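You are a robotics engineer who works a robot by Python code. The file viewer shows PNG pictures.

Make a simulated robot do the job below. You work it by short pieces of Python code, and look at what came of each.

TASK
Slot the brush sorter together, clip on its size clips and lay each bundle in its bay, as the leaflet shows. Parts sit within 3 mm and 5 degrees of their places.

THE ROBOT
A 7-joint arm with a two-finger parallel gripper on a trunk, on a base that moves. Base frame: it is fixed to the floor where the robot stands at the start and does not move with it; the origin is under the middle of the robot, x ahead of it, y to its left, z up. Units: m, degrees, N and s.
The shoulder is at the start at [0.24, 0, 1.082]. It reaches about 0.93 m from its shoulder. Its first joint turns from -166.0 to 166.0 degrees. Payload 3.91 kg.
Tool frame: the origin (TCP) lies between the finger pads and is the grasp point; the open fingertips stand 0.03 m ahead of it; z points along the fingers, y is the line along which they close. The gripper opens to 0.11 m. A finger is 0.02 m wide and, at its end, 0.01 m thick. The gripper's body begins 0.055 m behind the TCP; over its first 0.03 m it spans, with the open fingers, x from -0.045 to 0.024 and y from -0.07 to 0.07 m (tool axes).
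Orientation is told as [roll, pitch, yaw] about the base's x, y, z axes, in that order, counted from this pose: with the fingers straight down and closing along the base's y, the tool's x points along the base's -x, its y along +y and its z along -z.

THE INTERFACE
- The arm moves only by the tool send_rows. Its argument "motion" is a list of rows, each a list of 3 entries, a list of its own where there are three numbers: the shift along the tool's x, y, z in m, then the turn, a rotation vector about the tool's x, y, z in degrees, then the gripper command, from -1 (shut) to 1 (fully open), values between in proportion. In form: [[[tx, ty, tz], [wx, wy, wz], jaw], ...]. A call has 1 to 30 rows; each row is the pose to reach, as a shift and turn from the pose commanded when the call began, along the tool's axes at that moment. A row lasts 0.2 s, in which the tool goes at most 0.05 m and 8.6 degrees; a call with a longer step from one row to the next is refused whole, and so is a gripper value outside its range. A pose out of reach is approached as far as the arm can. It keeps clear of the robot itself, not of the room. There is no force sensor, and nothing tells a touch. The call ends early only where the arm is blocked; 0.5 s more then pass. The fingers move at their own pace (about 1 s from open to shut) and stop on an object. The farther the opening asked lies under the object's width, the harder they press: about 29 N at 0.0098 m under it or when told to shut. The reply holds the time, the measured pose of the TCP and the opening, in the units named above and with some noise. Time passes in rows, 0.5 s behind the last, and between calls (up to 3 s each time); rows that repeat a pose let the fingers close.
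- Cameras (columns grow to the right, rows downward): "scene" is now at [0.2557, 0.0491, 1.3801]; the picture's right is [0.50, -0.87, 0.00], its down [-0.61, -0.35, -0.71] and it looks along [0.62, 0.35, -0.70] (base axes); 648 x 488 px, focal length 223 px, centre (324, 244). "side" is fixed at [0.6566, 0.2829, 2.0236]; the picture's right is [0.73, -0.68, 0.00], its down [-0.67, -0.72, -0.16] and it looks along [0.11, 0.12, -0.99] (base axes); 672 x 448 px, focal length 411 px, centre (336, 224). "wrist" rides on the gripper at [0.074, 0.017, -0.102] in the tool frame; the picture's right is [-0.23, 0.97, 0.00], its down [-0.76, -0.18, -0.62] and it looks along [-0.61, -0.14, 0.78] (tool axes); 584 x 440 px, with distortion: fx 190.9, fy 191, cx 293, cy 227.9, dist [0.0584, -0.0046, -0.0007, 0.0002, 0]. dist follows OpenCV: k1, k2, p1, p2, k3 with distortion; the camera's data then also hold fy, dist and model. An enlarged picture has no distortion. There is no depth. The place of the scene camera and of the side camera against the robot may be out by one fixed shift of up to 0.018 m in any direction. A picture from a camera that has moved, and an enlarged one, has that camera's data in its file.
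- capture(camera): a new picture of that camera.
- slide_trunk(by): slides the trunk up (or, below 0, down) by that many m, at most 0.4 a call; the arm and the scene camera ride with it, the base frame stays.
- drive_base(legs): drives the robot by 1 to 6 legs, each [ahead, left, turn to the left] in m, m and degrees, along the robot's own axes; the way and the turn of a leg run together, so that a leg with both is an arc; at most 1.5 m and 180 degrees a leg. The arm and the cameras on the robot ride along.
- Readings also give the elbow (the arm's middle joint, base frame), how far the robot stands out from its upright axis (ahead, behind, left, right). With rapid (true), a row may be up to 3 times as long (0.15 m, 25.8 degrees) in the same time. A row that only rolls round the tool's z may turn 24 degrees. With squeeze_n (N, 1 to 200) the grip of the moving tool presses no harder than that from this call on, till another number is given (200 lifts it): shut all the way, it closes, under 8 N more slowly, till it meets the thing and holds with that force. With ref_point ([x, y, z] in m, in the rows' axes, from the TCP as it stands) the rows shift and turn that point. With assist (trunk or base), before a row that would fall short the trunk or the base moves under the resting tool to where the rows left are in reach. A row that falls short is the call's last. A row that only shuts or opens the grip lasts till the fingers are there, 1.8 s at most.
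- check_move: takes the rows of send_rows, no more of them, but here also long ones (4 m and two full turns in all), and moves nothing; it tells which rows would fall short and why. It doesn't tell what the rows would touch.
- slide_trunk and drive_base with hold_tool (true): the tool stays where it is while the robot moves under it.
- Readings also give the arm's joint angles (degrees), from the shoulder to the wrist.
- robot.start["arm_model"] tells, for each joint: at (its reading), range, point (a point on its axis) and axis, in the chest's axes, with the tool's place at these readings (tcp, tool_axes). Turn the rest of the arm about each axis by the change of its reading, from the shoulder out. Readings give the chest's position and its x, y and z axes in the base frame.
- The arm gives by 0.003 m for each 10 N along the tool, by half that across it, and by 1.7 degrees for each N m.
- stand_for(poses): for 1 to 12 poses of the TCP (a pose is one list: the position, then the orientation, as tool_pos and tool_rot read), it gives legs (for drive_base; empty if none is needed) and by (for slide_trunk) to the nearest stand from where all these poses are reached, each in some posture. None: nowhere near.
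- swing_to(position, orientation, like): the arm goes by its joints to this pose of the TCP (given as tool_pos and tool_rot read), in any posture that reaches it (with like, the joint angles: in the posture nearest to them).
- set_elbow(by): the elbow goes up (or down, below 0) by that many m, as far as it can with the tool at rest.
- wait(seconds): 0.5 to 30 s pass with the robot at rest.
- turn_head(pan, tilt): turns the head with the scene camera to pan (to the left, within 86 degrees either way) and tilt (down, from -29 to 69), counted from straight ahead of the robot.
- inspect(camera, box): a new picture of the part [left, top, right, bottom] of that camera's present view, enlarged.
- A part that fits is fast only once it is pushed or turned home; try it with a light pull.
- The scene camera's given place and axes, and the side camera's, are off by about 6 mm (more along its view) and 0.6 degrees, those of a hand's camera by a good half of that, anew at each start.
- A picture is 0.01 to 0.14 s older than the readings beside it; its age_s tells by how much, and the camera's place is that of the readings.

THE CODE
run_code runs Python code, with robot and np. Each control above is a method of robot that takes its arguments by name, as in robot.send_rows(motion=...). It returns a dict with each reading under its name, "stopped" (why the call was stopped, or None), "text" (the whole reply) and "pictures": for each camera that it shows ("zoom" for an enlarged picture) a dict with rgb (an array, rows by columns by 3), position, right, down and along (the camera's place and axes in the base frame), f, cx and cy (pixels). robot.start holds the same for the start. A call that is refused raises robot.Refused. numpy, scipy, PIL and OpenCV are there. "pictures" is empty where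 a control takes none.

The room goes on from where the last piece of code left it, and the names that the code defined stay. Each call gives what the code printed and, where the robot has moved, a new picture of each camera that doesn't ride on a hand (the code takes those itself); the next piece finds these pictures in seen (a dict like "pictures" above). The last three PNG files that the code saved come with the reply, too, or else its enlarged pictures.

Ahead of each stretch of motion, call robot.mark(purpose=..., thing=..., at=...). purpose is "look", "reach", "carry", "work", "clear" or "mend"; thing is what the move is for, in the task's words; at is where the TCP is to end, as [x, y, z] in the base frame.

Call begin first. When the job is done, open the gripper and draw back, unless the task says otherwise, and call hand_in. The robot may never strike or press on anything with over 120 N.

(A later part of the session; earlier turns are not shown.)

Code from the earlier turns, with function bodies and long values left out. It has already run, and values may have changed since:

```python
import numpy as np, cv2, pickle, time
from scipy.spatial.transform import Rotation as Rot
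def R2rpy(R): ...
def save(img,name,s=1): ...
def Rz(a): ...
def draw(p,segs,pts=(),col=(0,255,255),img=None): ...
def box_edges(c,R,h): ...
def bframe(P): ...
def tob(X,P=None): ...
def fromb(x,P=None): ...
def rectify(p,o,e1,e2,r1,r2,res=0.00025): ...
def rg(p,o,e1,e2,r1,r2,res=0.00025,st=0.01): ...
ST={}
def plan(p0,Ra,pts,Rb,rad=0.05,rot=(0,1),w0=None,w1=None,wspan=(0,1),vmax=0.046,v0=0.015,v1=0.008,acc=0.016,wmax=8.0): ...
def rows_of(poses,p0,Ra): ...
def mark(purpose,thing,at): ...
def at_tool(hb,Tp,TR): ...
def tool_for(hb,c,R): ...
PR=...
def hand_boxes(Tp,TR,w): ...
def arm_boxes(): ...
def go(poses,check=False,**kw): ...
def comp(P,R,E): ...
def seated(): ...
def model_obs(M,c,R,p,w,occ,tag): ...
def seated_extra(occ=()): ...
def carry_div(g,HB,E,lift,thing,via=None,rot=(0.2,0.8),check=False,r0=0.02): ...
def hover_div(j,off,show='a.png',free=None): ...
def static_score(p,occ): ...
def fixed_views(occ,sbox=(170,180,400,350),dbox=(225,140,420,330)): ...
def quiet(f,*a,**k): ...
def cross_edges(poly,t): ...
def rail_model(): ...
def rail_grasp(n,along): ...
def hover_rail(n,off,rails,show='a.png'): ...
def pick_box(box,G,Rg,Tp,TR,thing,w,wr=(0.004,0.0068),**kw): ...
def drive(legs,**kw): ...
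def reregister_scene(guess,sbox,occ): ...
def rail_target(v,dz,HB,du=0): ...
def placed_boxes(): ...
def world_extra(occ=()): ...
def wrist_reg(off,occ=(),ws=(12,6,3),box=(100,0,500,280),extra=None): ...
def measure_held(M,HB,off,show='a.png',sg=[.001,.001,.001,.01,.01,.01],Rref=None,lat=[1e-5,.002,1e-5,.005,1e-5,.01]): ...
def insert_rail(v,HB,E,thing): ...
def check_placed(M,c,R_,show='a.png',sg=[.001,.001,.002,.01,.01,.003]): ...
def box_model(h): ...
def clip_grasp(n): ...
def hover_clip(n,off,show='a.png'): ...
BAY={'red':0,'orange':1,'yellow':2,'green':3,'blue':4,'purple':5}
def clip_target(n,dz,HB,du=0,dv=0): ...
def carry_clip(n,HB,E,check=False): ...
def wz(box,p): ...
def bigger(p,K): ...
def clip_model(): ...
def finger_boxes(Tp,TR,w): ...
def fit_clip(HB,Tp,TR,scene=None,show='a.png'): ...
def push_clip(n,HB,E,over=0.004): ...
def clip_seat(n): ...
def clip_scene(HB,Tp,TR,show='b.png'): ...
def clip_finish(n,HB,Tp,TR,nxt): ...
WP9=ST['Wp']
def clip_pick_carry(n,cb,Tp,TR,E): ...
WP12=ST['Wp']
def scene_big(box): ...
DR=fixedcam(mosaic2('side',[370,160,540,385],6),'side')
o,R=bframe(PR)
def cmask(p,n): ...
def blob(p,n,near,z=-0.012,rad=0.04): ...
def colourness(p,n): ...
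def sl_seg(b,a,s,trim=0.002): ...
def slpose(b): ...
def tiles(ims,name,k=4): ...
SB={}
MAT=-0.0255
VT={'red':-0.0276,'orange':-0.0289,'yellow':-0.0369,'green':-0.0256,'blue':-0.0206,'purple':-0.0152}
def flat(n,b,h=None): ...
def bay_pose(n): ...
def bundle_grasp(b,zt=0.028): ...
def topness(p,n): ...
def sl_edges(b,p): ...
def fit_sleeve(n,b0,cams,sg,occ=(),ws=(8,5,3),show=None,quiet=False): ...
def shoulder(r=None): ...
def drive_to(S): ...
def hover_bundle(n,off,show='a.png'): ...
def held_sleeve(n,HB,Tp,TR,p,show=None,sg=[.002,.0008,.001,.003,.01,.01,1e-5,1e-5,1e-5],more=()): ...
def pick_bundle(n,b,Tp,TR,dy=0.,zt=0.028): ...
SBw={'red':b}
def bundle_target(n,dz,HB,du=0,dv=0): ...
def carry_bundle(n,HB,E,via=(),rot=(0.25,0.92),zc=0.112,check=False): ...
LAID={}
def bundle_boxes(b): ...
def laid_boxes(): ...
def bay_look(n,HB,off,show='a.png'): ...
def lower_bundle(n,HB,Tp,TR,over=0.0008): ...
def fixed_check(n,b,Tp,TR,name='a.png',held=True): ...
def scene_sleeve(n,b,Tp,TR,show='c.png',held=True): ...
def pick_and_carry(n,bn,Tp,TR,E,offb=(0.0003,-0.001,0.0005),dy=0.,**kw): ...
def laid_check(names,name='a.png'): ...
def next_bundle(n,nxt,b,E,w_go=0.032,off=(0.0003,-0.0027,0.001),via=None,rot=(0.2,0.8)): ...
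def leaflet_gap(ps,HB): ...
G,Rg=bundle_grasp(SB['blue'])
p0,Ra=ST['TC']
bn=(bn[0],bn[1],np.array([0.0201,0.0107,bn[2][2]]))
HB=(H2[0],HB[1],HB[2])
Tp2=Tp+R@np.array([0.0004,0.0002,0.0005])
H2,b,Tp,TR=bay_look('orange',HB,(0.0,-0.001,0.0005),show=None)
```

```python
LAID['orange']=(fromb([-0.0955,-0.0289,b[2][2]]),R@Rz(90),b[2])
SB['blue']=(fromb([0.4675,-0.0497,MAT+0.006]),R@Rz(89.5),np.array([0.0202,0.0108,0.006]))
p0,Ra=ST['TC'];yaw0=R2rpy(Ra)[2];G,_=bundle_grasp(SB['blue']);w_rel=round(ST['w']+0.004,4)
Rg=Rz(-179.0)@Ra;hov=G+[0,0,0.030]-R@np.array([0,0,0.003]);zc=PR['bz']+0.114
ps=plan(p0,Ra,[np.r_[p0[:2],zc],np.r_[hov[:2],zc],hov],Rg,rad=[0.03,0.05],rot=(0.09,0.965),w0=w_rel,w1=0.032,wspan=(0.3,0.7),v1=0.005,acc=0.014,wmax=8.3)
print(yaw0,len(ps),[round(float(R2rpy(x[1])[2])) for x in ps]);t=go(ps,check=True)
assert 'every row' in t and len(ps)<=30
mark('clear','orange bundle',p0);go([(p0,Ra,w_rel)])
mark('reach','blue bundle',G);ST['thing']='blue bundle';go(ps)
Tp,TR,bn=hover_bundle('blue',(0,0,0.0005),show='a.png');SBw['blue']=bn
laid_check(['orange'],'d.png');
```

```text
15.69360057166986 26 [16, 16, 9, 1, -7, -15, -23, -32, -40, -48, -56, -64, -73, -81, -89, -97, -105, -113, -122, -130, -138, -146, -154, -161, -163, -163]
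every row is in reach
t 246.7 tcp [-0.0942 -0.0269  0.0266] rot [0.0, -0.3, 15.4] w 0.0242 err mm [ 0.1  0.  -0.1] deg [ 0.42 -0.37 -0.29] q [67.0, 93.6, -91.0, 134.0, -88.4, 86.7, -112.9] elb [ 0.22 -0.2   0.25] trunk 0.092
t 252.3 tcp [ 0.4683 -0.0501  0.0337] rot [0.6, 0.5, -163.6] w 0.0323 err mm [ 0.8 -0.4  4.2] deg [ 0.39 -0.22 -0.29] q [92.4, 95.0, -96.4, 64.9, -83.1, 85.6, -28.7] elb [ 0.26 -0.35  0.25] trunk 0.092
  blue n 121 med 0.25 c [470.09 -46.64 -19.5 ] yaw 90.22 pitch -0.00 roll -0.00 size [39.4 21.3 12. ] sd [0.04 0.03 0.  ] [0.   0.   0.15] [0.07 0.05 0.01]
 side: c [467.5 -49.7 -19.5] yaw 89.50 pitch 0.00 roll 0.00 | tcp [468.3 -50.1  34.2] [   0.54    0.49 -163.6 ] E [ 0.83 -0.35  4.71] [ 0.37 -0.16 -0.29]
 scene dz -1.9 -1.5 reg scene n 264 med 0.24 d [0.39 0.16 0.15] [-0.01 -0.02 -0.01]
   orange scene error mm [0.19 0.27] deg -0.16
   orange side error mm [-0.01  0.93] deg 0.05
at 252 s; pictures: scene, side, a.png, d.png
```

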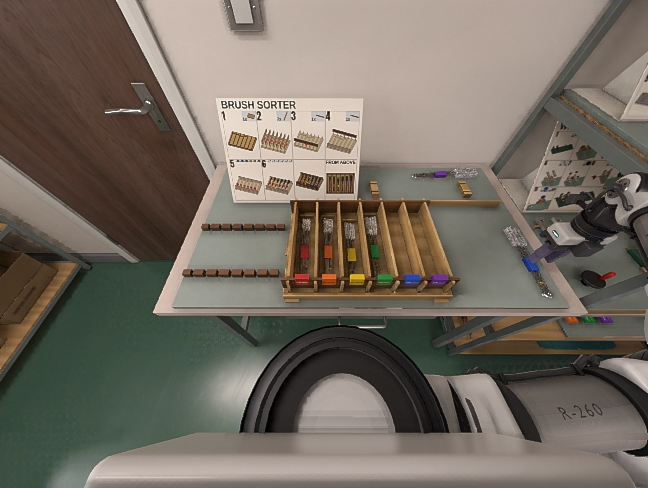

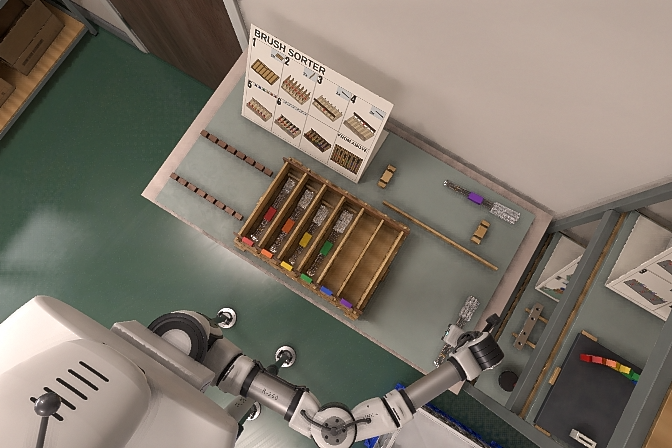

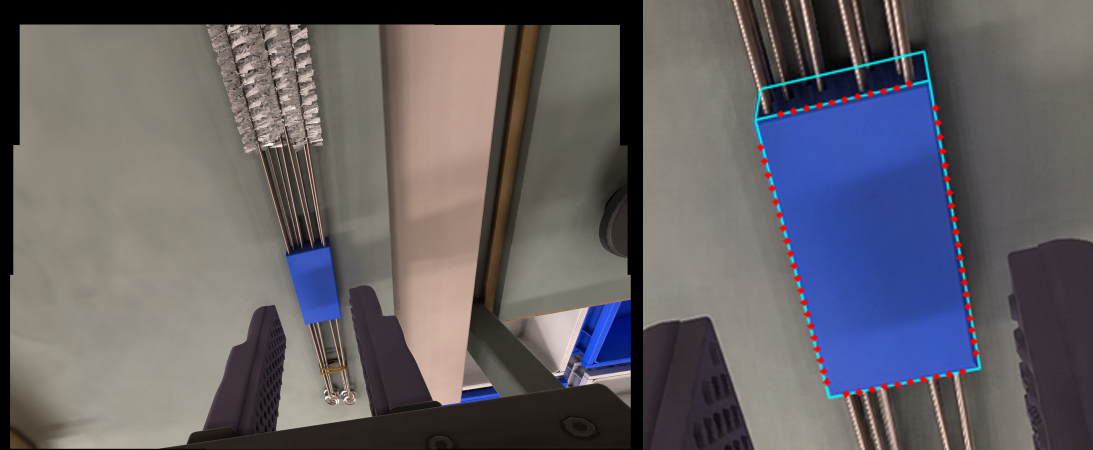

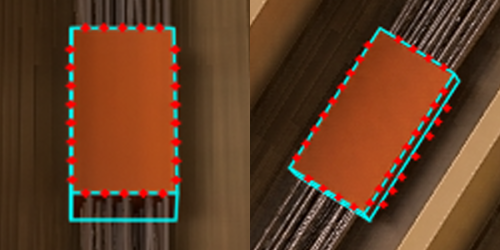

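```python
FLIP={'blue':True}
def bundle_target(n,dz,HB,du=0,dv=0):
    return tool_for(HB,fromb([(BAY[n]-2.5)*PR['pitch']+du,VT[n]+dv,HB[2][2]+dz]),bframe(PR)[1]@Rz(-90 if FLIP.get(n) else 90))
def bundle_boxes(b):
    s=1 if b[1][:,0]@bframe(PR)[1][:,1]>0 else -1
    return [(b[0]+b[1][:,0]*0.016*s,b[1],np.array([0.125,0.016,0.008]))]
b1=fit_sleeve('blue',(bn[0],bn[1],np.array([0.02008,bn[2][1],0.006])),[ST['Wp']],[.004,.004,.004,1e-5,1e-5,.05,1e-5,.002,1e-5],ws=(6,4,3))
dz=tob(b1[0])[2]-(MAT+0.006);print('dz',dz)
sh=np.array([0,0,-0.7*dz]);Tp=Tp+sh
bn=(fromb([*(0.7*tob(b1[0])+0.3*tob(bn[0]))[:2],MAT+0.006]),bn[1]@Rz(180),np.array([0.0201,0.0108,0.006]))
HB,Tp,TR=pick_bundle('blue',bn,Tp,TR)
H2,b=held_sleeve('blue',HB,Tp,TR,ST['Wp'],show='c.png')
assert abs(H2[0][0])<0.003 and abs(H2[0][1])<0.0015 and 0.018<H2[0][2]<0.0255
HB=(H2[0],HB[1],HB[2])
carry_bundle('blue',HB,(R@np.array([-0.0015,-0.002,0.002]),np.eye(3)),rot=(0.25,0.8))
H2,b,Tp,TR=bay_look('blue',HB,(-0.0015,-0.0015,0.001));HB=(H2[0],HB[1],HB[2])
```

```text
blue n 121 med 0.27 c [469.89 -47.91 -22.41] yaw 90.24 pitch -0.00 roll -0.00 size [40.2 21.7 12. ] sd [0.11 0.03 0.27] [0.   0.   0.15] [0.01 0.07 0.01]
dz -0.002914151108456574
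t 254.0 tcp [ 0.4686 -0.05    0.0003] rot [0.2, 0.1, -164.1] w 0.0202 err mm [-0.5 -2.9  4.6] deg [ 0.47 -0.36 -0.24] q [91.3, 92.5, -98.1, 63.3, -84.3, 83.8, -28.7] elb [ 0.27 -0.35  0.24] trunk 0.092
 tcp [468.6 -50.    2.9] predicted in hand [ 2.49  1.25 22.36] [ 0.17 -0.04  0.07]
  blue n 83 med 0.29 c [469.02 -49.84 -19.88] yaw -89.84 pitch 0.56 roll 0.17 size [40.2 21.6 12. ] sd [0.12 0.04 0.19] [0.06 0.15 0.11] [0.01 0.01 0.01]
  in hand [ 0.18  0.31 22.73] [0.   0.56 0.14] was [ 2.49  0.1  22.36]
every row is in reach
t 257.6 tcp [ 0.0953 -0.0183  0.0899] rot [0.2, 0.5, -164.7] w 0.0202 err mm [-1.8  0.5  1.2] deg [ 0.46 -0.2  -0.32] q [91.0, 106.2, -88.3, 122.9, -75.9, 82.4, 31.6] elb [ 0.25 -0.35  0.33] trunk 0.092
 reg wrist n 367 med 0.29 d [0.86 1.28 0.7 ] [-0.   -0.02 -0.02]
  blue n 83 med 0.29 c [ 94.67 -21.03  68.26] yaw -90.37 pitch 0.78 roll 0.15 size [40.2 21.6 12. ] sd [0.12 0.04 0.2 ] [0.06 0.15 0.11] [0.01 0.01 0.01]
  in hand [ 0.2   0.34 22.89] [0.01 0.34 0.07] was [ 0.18  0.31 22.73]
 tcp [ 94.26 -21.42  91.15] off [-1.03 -3.09  1.24] E [-2.79 -2.63  2.42] [ 0.44 -0.16 -0.31] | target 95.9 -20.6
at 258 s; pictures: scene, side, c.png, b.png, a.png
```

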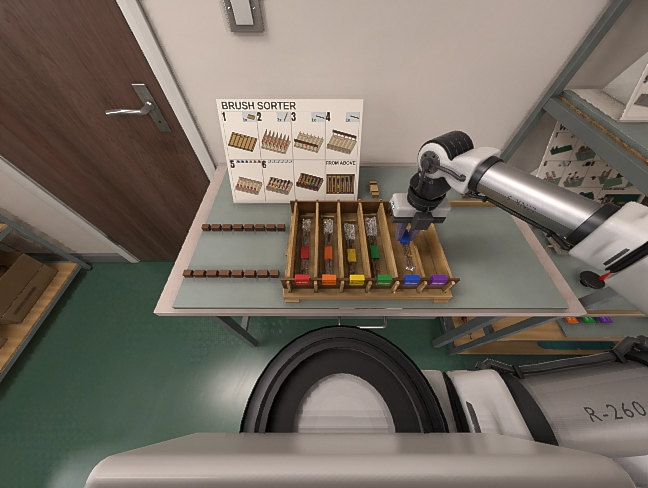

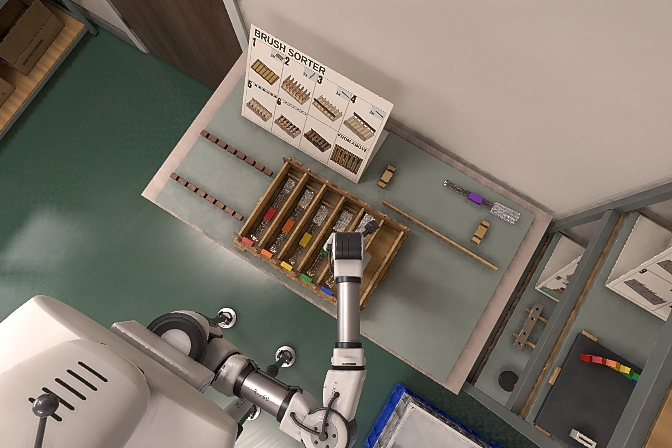

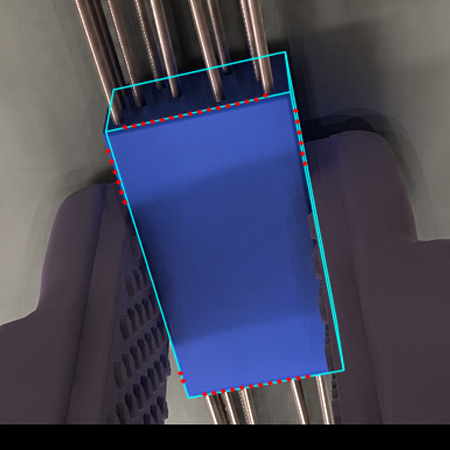

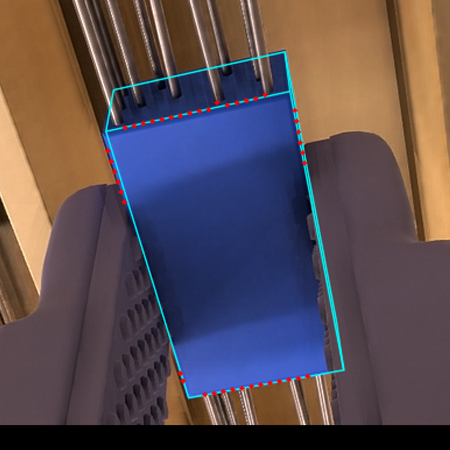

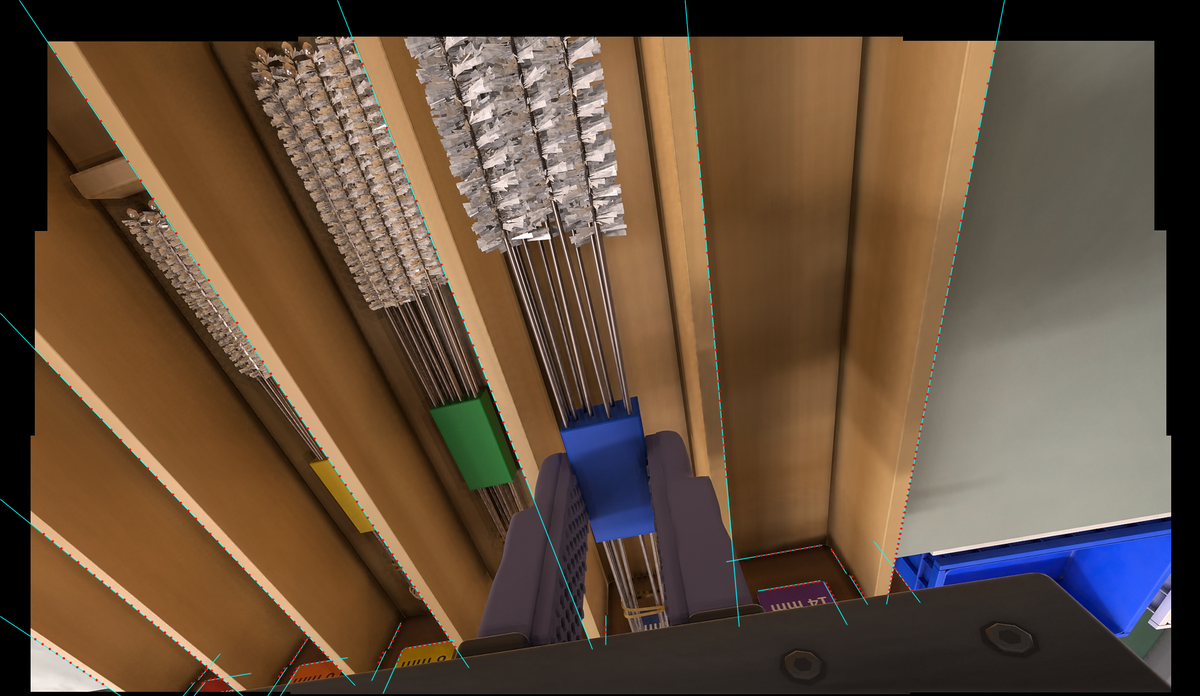

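```python
Tp2=Tp+R@np.array([0.0004,0.0,0.0004])
lower_bundle('blue',HB,Tp2,TR,over=0.0003)
H2,b,Tp,TR=bay_look('blue',HB,(-0.001,-0.003,0.001),show=None)
cams=fixed_check('blue',b,Tp,TR)
```

```text
t 259.1 tcp [ 0.0975 -0.0171  0.0289] rot [0.2, 0.1, -164.3] w 0.0202 err mm [-0.4  1.1  3.1] deg [ 0.5  -0.35 -0.23] q [89.3, 102.2, -96.3, 123.3, -83.3, 78.1, 32.5] elb [ 0.26 -0.33  0.3 ] trunk 0.092
 reg wrist n 176 med 0.27 d [-0.46 -0.46  0.75] [-0.03 -0.    0.02]
  blue n 83 med 0.24 c [ 96.41 -20.01   6.02] yaw -89.96 pitch 0.28 roll 0.15 size [40.2 21.6 12. ] sd [0.12 0.04 0.19] [0.06 0.15 0.11] [0.01 0.01 0.01]
  in hand [ 0.11  0.33 23.05] [-0.    0.29  0.12] was [ 0.2   0.34 22.89]
 tcp [ 96.03 -20.14  29.07] off [-1.48 -3.05  0.16] E [-1.89 -1.94  3.3 ] [ 0.43 -0.3  -0.15] | target 95.9 -20.6
 scene dz 0.3 -0.1 reg scene n 209 med 0.28 d [ 0.22 -0.14 -0.54] [-0.   -0.01 -0.01]
at 259 s; pictures: scene, side, b.png, a.png
```

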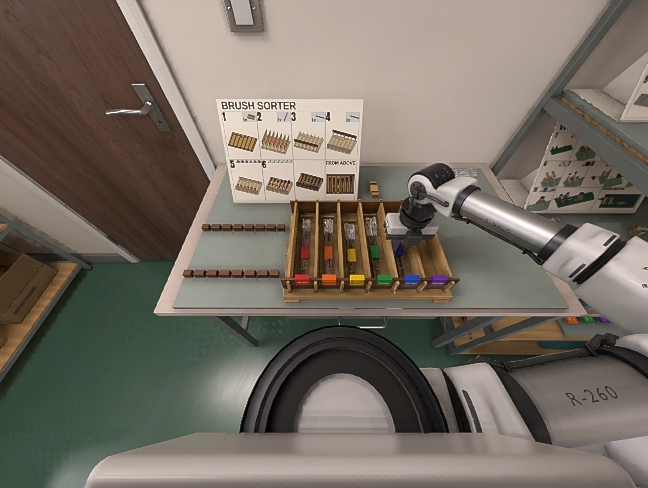

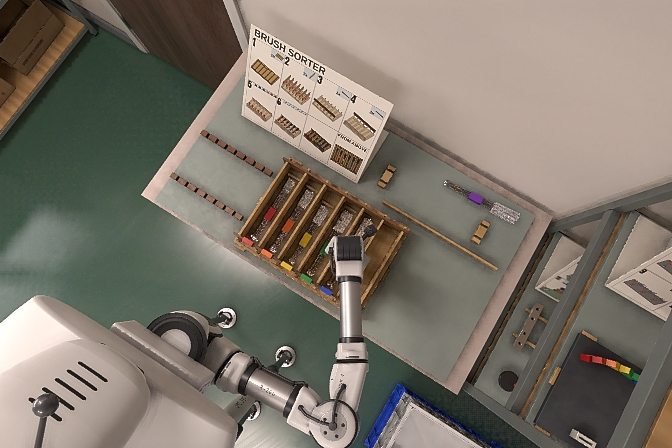

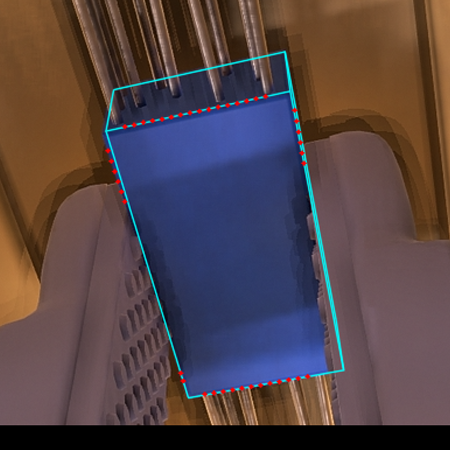

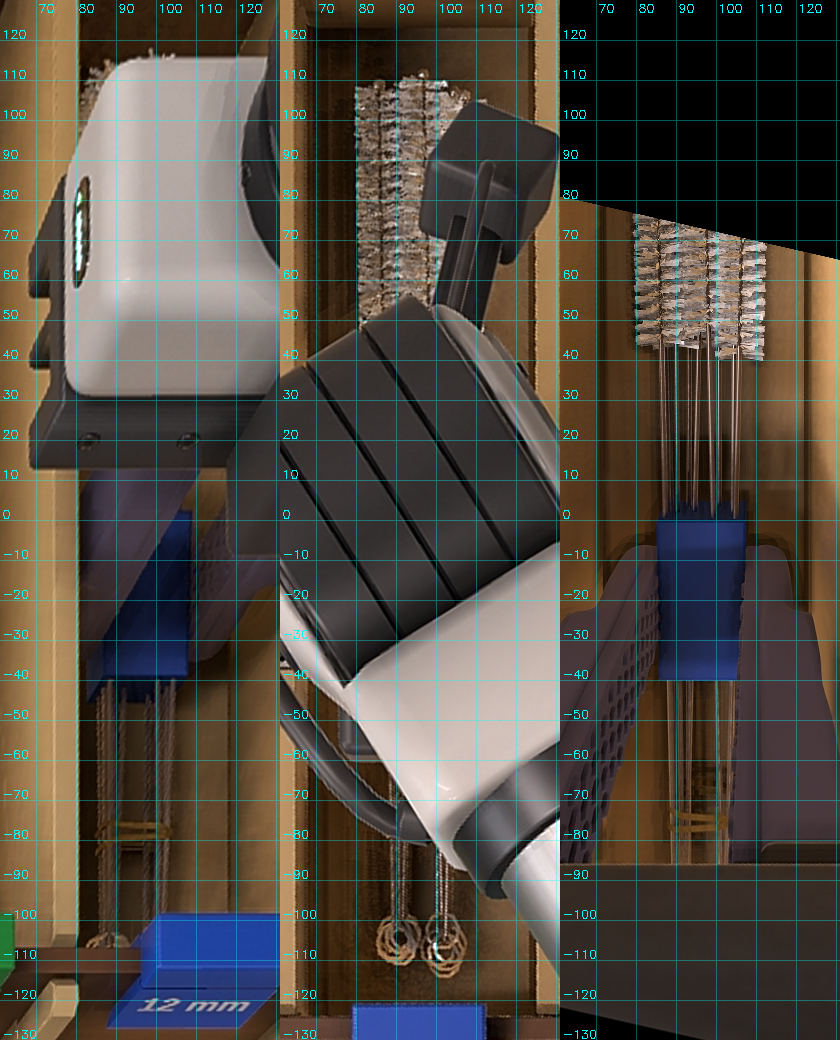

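```python
def match_part(ref,bref,cur,bcur,xr,z,show=None):
    """shift (along, across) of the part xr of a bundle in cur against where it would be for the pose bcur"""
    res=0.0002
    def cut(p,b,pad):
        c=b[0]+b[1][:,2]*(z-b[2][2])
        g=rectify(p,c,b[1][:,0],b[1][:,1],(xr[0]-pad,xr[1]+pad),(-0.016-pad,0.016+pad),res=res)
        g=g[0] if isinstance(g,tuple) else g
        f=np.log(g.astype(np.float32).mean(2)+10);return g,np.abs(cv2.GaussianBlur(f,(0,0),1.5)-cv2.GaussianBlur(f,(0,0),8))
    g0,t=cut(ref,bref,0);g1,s=cut(cur,bcur,0.005)
    m=cv2.matchTemplate(cv2.GaussianBlur(s,(0,0),2),cv2.GaussianBlur(t,(0,0),2),cv2.TM_CCOEFF_NORMED);j,i=np.unravel_index(m.argmax(),m.shape)
    print('  match',round(float(m.max()),2),'along',round((i-25)*res*1e3,2),'left',round(-(j-25)*res*1e3,2))
    if show: save(np.vstack([g0,g1[25:25+g0.shape[0],25:25+g0.shape[1]]]),show,3)
bref=fit_sleeve('blue',SB['blue'],[DR],[.004,.004,1e-5,1e-5,1e-5,.03,1e-5,1e-5,1e-5],ws=(6,4,3))
bt=(fromb([(BAY['blue']-2.5)*PR['pitch'],VT['blue'],0.006]),R@Rz(90),SB['blue'][2])
match_part(DR,bref,cams[1],bt,(-0.100,-0.074),0.006,show='b.png')
ims=[];fit_sleeve('blue',(bt[0]+R[:,1]*0.0015,bt[1],bt[2]),[cams[0]],[.004,.004,1e-5,1e-5,1e-5,.01,1e-5,1e-5,1e-5],occ=[(c,R_,h+0.0008) for c,R_,h in finger_boxes(Tp,TR,ST['w'])][:2],ws=(6,4,3),show=ims);save(ims[0],'c.png')
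```

```text
blue n 77 med 0.31 c [467.29 -49.73 -19.5 ] yaw 89.58 pitch 0.00 roll -0.00 size [40.4 21.6 12. ] sd [0.07 0.04 0.  ] [0.   0.   0.21] [0.01 0.01 0.01]
  match 0.73 along 1.4 left -0.2
  blue n 17 med 0.16 c [ 97.28 -19.01   6.  ] yaw 89.95 pitch -0.00 roll 0.00 size [40.4 21.6 12. ] sd [0.11 0.13 0.  ] [0.   0.   0.18] [0.01 0.01 0.01]
at 259 s; pictures: b.png, c.png
```

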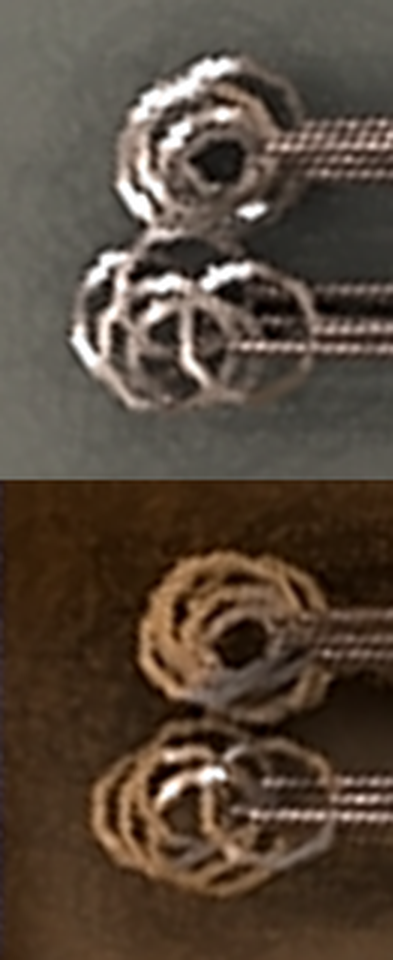

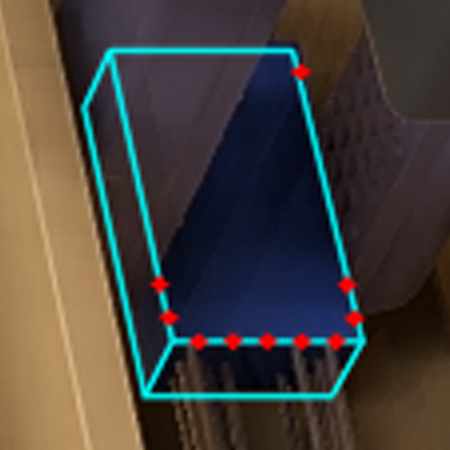

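```python
p0,Ra=ST['TC'];P1=p0+R@np.array([-0.0002,-0.0008,-0.0003]);w_rel=round(ST['w']+0.004,4)
LAID['blue']=(fromb([0.0962,-0.0203,0.006]),R@Rz(90),b[2])
SB['purple']=(fromb([0.3287,0.3383,MAT+0.0065]),R@Rz(3.5),np.array([0.0202,0.0108,0.0065]))
G,Rg=bundle_grasp(SB['purple'])
mark('clear','blue bundle',np.r_[P1[:2],PR['bz']+0.114])
go([(P1,Ra,0.0),(P1,Ra,w_rel)]+plan(P1,Ra,[np.r_[P1[:2],PR['bz']+0.114]],Ra,w1=w_rel,acc=0.014))
laid_check(['blue'],None)
mark('reach','purple bundle',G);ST['thing']='purple bundle'
guess_s=drive_to((0.10,-0.310))
hov,Rh=comp(G+[0,0,0.030],Rg,(R@np.array([0.001,-0.0025,0.003]),np.eye(3)));p0,Ra=ST['TC']
ps=plan(p0,Ra,[np.r_[hov[:2],p0[2]],hov],Rh,rad=0.05,rot=(0,0.85),w0=w_rel,w1=0.032,wspan=(0.2,0.6),v1=0.004,acc=0.012)
t=go(ps+[(hov-[0,0,0.03],Rh,0.032)],check=True)
print(robot.check_move(motion=rows_of([(hov,Rh,0.03),(bay_pose('purple')[0]+[0,0,0.07],bay_pose('purple')[1],0.03),(*bay_pose('purple'),0.03)],p0,Ra))['text'])
assert 'every row' in t
go(ps)
Tp,TR,bn=hover_bundle('purple',(0.0,-0.002,0.0008),show='a.png');SBw['purple']=bn
```

```text
t 261.3 tcp [ 0.0972 -0.0196  0.1154] rot [0.2, 0.1, -164.3] w 0.0244 err mm [-0.5 -0.6  1.4] deg [ 0.5  -0.35 -0.23] q [91.5, 108.1, -85.4, 121.7, -72.4, 84.4, 29.8] elb [ 0.25 -0.35  0.35] trunk 0.092
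 scene dz 0.3 0.3 reg scene n 222 med 0.17 d [ 0.07  0.03 -0.22] [-0.01 -0.01 -0.01]
   blue scene error mm [ 0.51 -1.  ] deg -0.66
   blue not seen in side
leg [ 0.064 -0.195  0.   ]
drive None t 263.5 tcp [0.2918 0.044  0.1166] [0.2, 0.1, -164.3] shoulder [ 0.1008 -0.3103  0.2305] [0.2387, 0.2065, 16.0]
every row is in reach
every row is in reach
t 267.1 tcp [0.3285 0.3412 0.0331] rot [0.5, -0.3, -71.0] w 0.0311 err mm [0.8 0.4 3.6] deg [ 0.52 -0.27 -0.12] q [42.9, 92.6, -94.6, 47.4, -85.4, 87.8, -88.9] elb [ 0.32 -0.02  0.24] trunk 0.092
  purple n 122 med 0.33 c [330.63 339.44 -19.  ] yaw 2.35 pitch -0.00 roll -0.00 size [41.2 21.4 13. ] sd [0.04 0.03 0.  ] [0.   0.   0.14] [0.08 0.05 0.01]
 side: c [328.7 338.3 -19. ] yaw 3.50 pitch 0.00 roll 0.00 | tcp [328.5 339.2  33.9] [  0.45  -0.39 -71.  ] E [ 0.83 -1.55  4.41] [ 0.47 -0.36 -0.12]
at 267 s; pictures: scene, side, a.png
```

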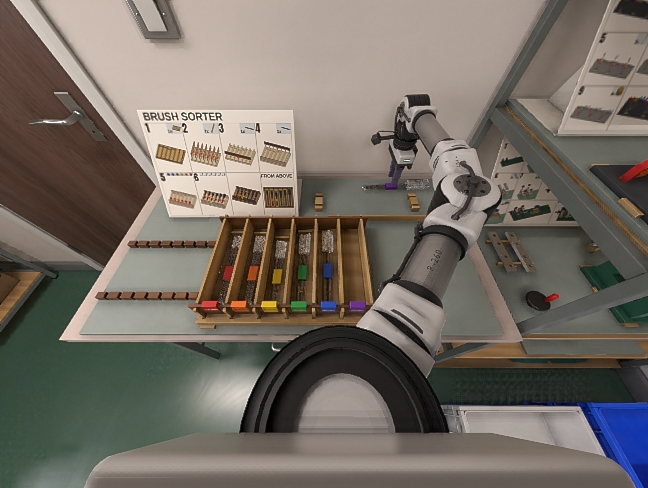

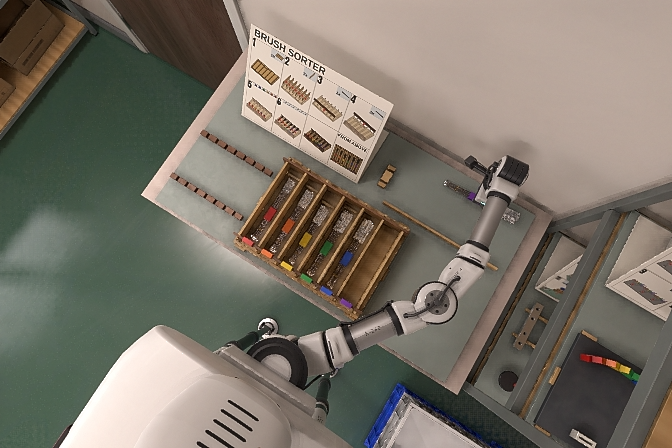

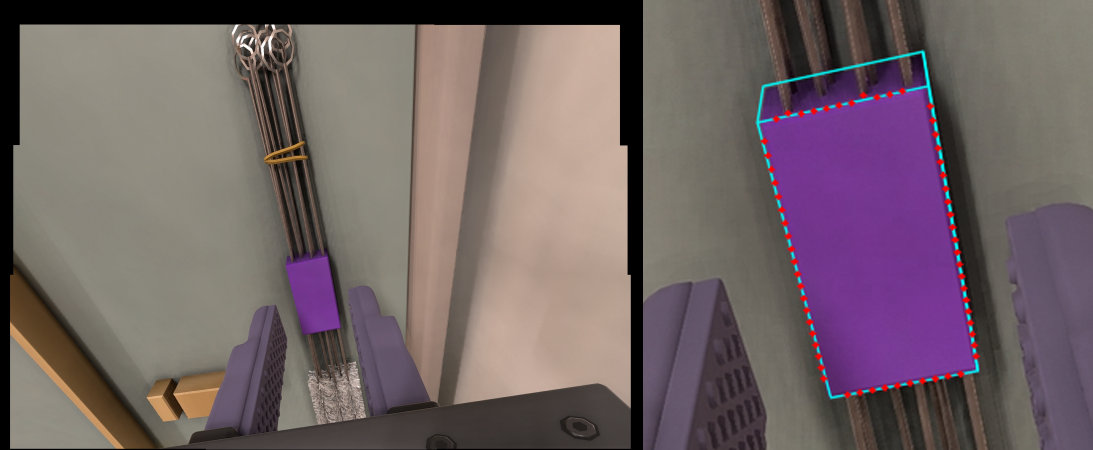

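```python
SBOX=(180,200,390,335)
rb=hand_boxes(ST['p'],ST['R'],ST['w'])+arm_boxes()
a,ob=reregister_scene(guess_s,SBOX,rb+placed_boxes()+laid_boxes())
laid_check(list(LAID),None)
SP=scene_big((350,130,458,211))
fb=finger_boxes(Tp,TR,ST['w']);segs=[e for b_ in fb[:2] for e in box_edges(*b_)]
a_=(slice(150,420),slice(60,520));save(np.vstack([SP['rgb'][a_],draw(SP,segs+box_edges(*SB['purple']))[a_]]),'b.png',2.2)
ims=[];pw=ST['Wp']
bb=fit_sleeve('purple',SB['purple'],[DR,WP9,WP12],[.003,.003,.003,.02,.05,.05,.002,.002,.003],ws=(8,5,3),show=ims)
b1=fit_sleeve('purple',bb,[pw],[.004,.004,.005,1e-5,1e-5,.03,1e-5,1e-5,1e-5],ws=(12,6,3),show=ims);tiles(ims,'c.png',4)
```

```text
scan [0. 0. 0.]
 reg scene n 245 med 0.23 d [ 0.59 -0.06 -0.52] [-0.03 -0.03 -0.01]
 scene dz 0.0 0.0 reg scene n 245 med 0.23 d [ 0.05 -0.06  0.02] [-0.01 -0.01  0.  ]
   red scene error mm [-0.31  0.39] deg 0.37
   red side error mm [-0.42  1.33] deg 0.1
   green scene error mm [-0.07 -0.87] deg -0.04
   green side error mm [-0.23  0.4 ] deg -0.15
   yellow scene error mm [-0.3  -0.36] deg -0.08
   yellow side error mm [-0.36  0.9 ] deg 0.18
   orange scene error mm [-0.18 -0.05] deg -0.07
   orange side error mm [0.01 0.93] deg 0.04
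   blue scene error mm [ 0.78 -1.01] deg 0.09
   blue side error mm [0.54 0.52] deg -0.1
 scene dz 0.0 0.0 reg scene n 245 med 0.23 d [ 0.05 -0.06  0.02] [-0.01 -0.    0.  ]
  purple n 325 med 0.62 c [328.82 338.31 -18.02] yaw 2.70 pitch -1.65 roll 1.52 size [40.2 21.4 13.2] sd [0.08 0.07 0.1 ] [0.24 0.29 0.22] [0.13 0.08 0.1 ]
  purple n 121 med 0.3 c [330.09 339.66 -17.8 ] yaw 2.55 pitch -1.65 roll 1.53 size [40.2 21.4 13.2] sd [0.1  0.03 0.23] [0.   0.   0.14] [0.01 0.01 0.01]
at 267 s; pictures: b.png, c.png
```

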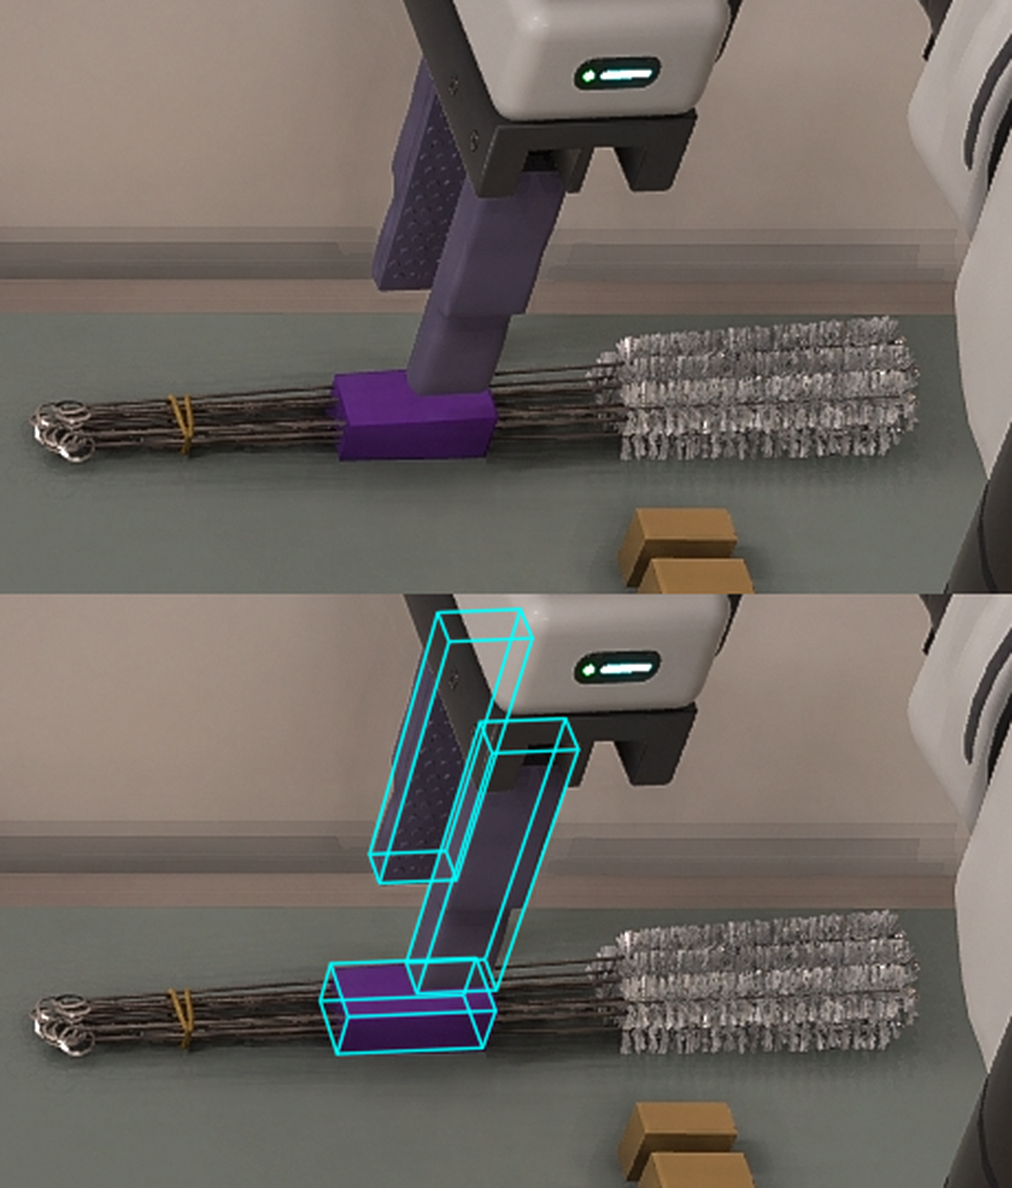

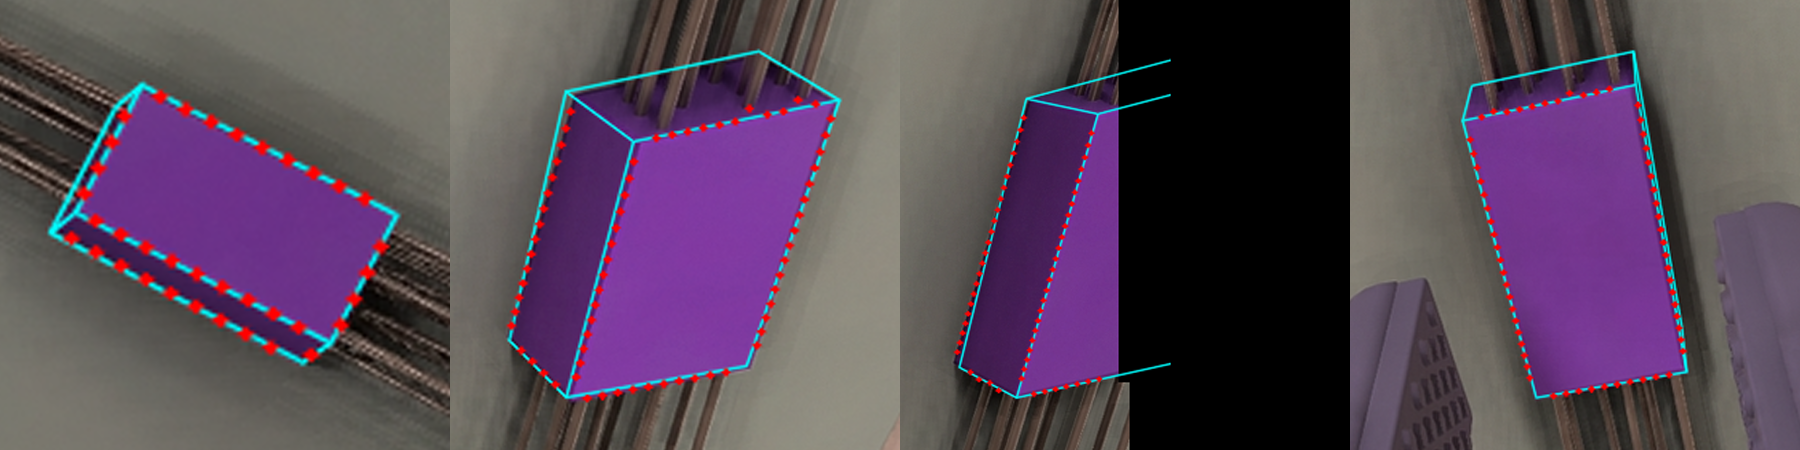

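```python
bn=(fromb([*tob(b1[0])[:2],-0.0179]),R@Rz(2.5),np.array([0.0201,0.0107,0.0066]))
HB,Tp,TR=pick_bundle('purple',bn,Tp,TR,zt=0.0295)
pitch_=Rot.from_rotvec([0,np.radians(-1.3),0]).as_matrix()
def held_purple(HB,Tp,TR,p,show): return _hs('purple',(HB[0],HB[1]@pitch_,HB[2]),Tp,TR,p,show=show)
_hs=held_sleeve
H2,b=held_purple(HB,Tp,TR,ST['Wp'],'c.png')
assert abs(H2[0][0])<0.003 and abs(H2[0][1])<0.0015 and 0.017<H2[0][2]<0.0255
HB=(H2[0],HB[1],HB[2]);E_=(R@np.array([0,-0.0005,0.0015]),np.eye(3))
ps=carry_bundle('purple',HB,E_,rot=(0.28,0.92),check=True)
tip=np.array([tob(at_tool(HB,P,R_)[0]+at_tool(HB,P,R_)[1][:,0]*0.14) for P,R_,w in ps]);print(len(ps),'tip max u,v',tip.max(0).round(3))
assert tip[:,1].max()<0.40 and tip[:,0].max()<0.5
carry_bundle('purple',HB,E_,rot=(0.28,0.92))
H2,b,Tp,TR=bay_look('purple',(HB[0],HB[1]@pitch_,HB[2]),(0.0,-0.001,0.0005))
```

```text
t 268.9 tcp [0.33   0.3422 0.0017] rot [0.1, 0.1, -71.9] w 0.0203 err mm [0.8 1.  2.1] deg [ 0.57 -0.25 -0.14] q [42.1, 90.2, -95.5, 45.4, -86.0, 86.1, -89.3] elb [ 0.32 -0.02  0.23] trunk 0.092
 tcp [330.  340.2   2.5] predicted in hand [-0.07 -0.54 20.41] [ 0.05 -0.1   0.01]
  purple n 88 med 0.23 c [328.9  340.69 -18.66] yaw 2.44 pitch -1.32 roll 0.06 size [40.2 21.4 13.2] sd [0.11 0.04 0.19] [0.06 0.16 0.11] [0.01 0.01 0.01]
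  in hand [ 1.08  0.55 21.17] [-0.01 -0.02  0.07] was [-0.07  0.1  20.41]
every row is in reach
19 tip max u,v [0.468 0.348 0.091]
every row is in reach
t 273.1 tcp [ 0.1606 -0.0139  0.0885] rot [-0.3, -0.2, 15.3] w 0.0201 err mm [ 0.3 -0.4  0.2] deg [ 0.3  -0.3  -0.32] q [82.3, 95.8, -79.7, 140.8, -78.7, 92.2, -120.4] elb [ 0.45 -0.23  0.28] trunk 0.092
 reg wrist n 135 med 0.42 d [ 0.54 -0.86 -0.18] [ 0.02 -0.03  0.02]
  purple n 87 med 0.25 c [159.42 -16.38  66.98] yaw 89.54 pitch -1.65 roll -0.38 size [40.2 21.4 13.2] sd [0.11 0.04 0.19] [0.06 0.16 0.11] [0.01 0.01 0.01]
  in hand [ 0.83  0.65 21.6 ] [-0.01 -0.05  0.13] was [ 1.08  0.55 21.17]
 tcp [159.93 -15.63  88.59] off [-0.65 -1.68  0.08] E [-0.39 -2.05  0.32] [ 0.3  -0.39 -0.34] | target 159.8 -15.2
at 273 s; pictures: scene, side, c.png, b.png, a.png
```

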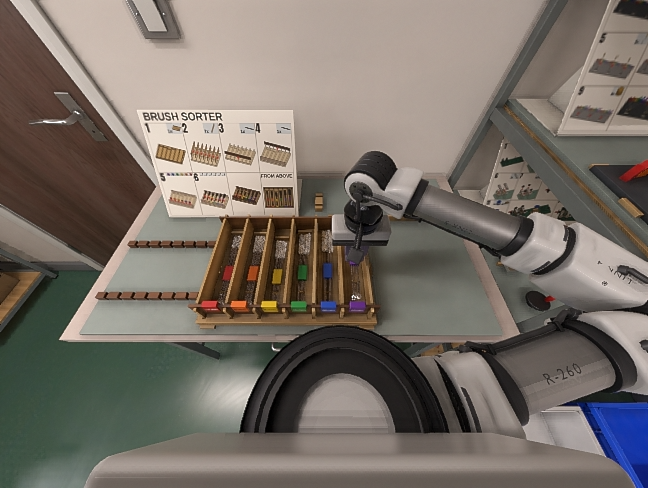

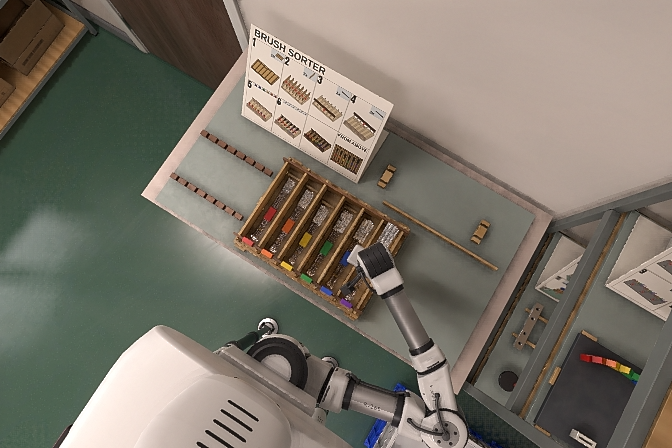

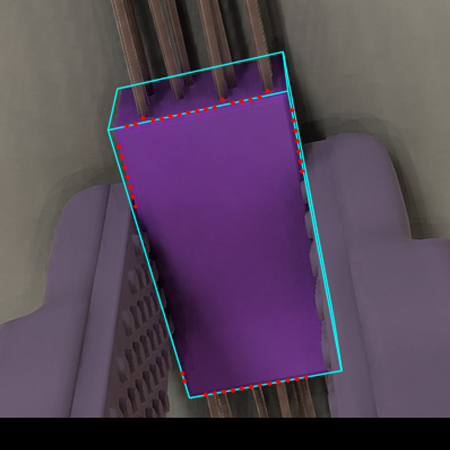

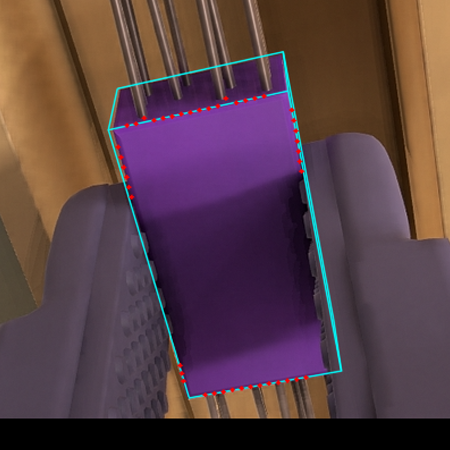

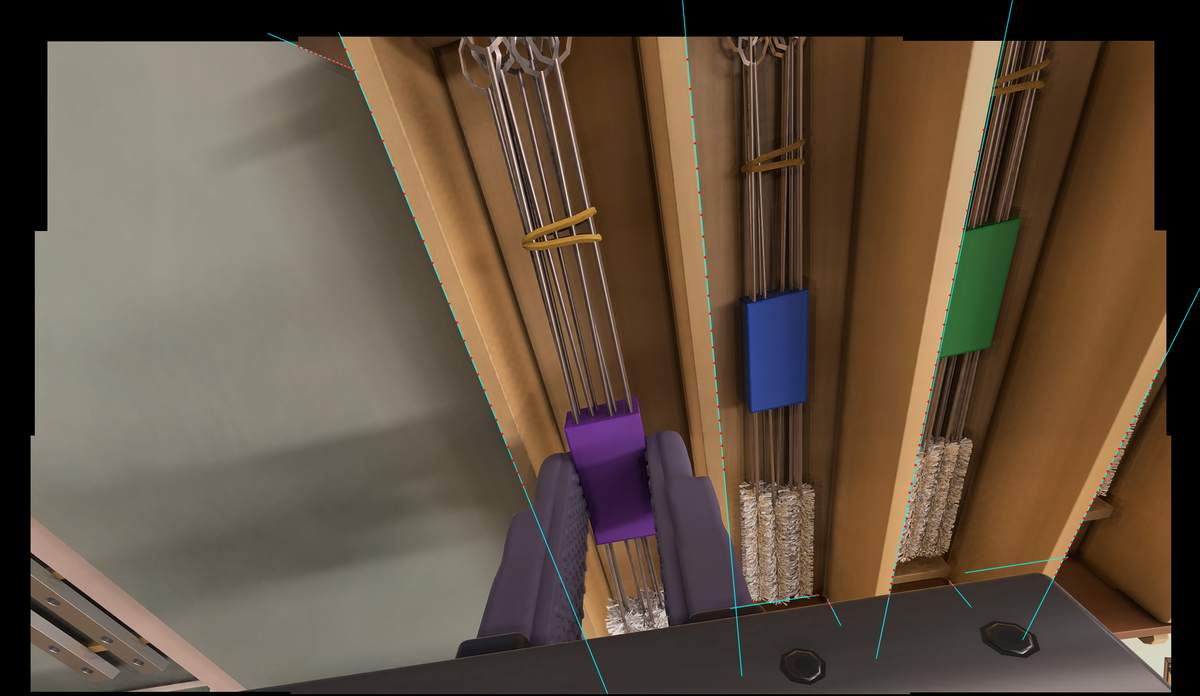

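```python
rb=hand_boxes(Tp,TR,ST['w'])+arm_boxes()+placed_boxes()
cams=fixed_views(rb+seated()+bundle_boxes(b)+laid_boxes(),sbox=SBOX);u=(BAY['purple']-2.5)*PR['pitch']
row=[]
for z_,vr in((0.064,(-0.14,-0.09)),(0.070,(0.09,0.14))):
    row.append(np.hstack([rg(c,fromb([0,0,z_]),R[:,0],R[:,1],(u-0.035,u+0.035),vr,res=0.0001,st=0.005) for c in cams]))
save(np.vstack(row[::-1]),'a.png')
bref=fit_sleeve('purple',bb,[DR],[.004,.004,1e-5,1e-5,1e-5,.03,1e-5,1e-5,1e-5],ws=(6,4,3))
match_part(DR,bref,cams[1],b,(-0.106,-0.082),0.0066,show='b.png');match_part(DR,bref,cams[1],b,(0.11,0.142),0.012,show='c.png')
print(tob(cams[1]['position']),tob(cams[0]['position']))
```

```text
scene dz 0.0 0.0 reg scene n 216 med 0.24 d [ 0.04 -0.09  0.03] [-0.01 -0.    0.  ]
  purple n 72 med 0.24 c [328.8  338.39 -18.02] yaw 2.28 pitch -1.64 roll 1.54 size [40.2 21.4 13.2] sd [0.07 0.05 0.  ] [0.   0.   0.23] [0.01 0.01 0.01]
  match 0.52 along -4.0 left 5.0
  match 0.62 along 1.2 left -1.6
[ 0.1251 -0.1199  1.1792] [ 0.0867 -0.2955  0.5249]
at 273 s; pictures: a.png, b.png, c.png
```

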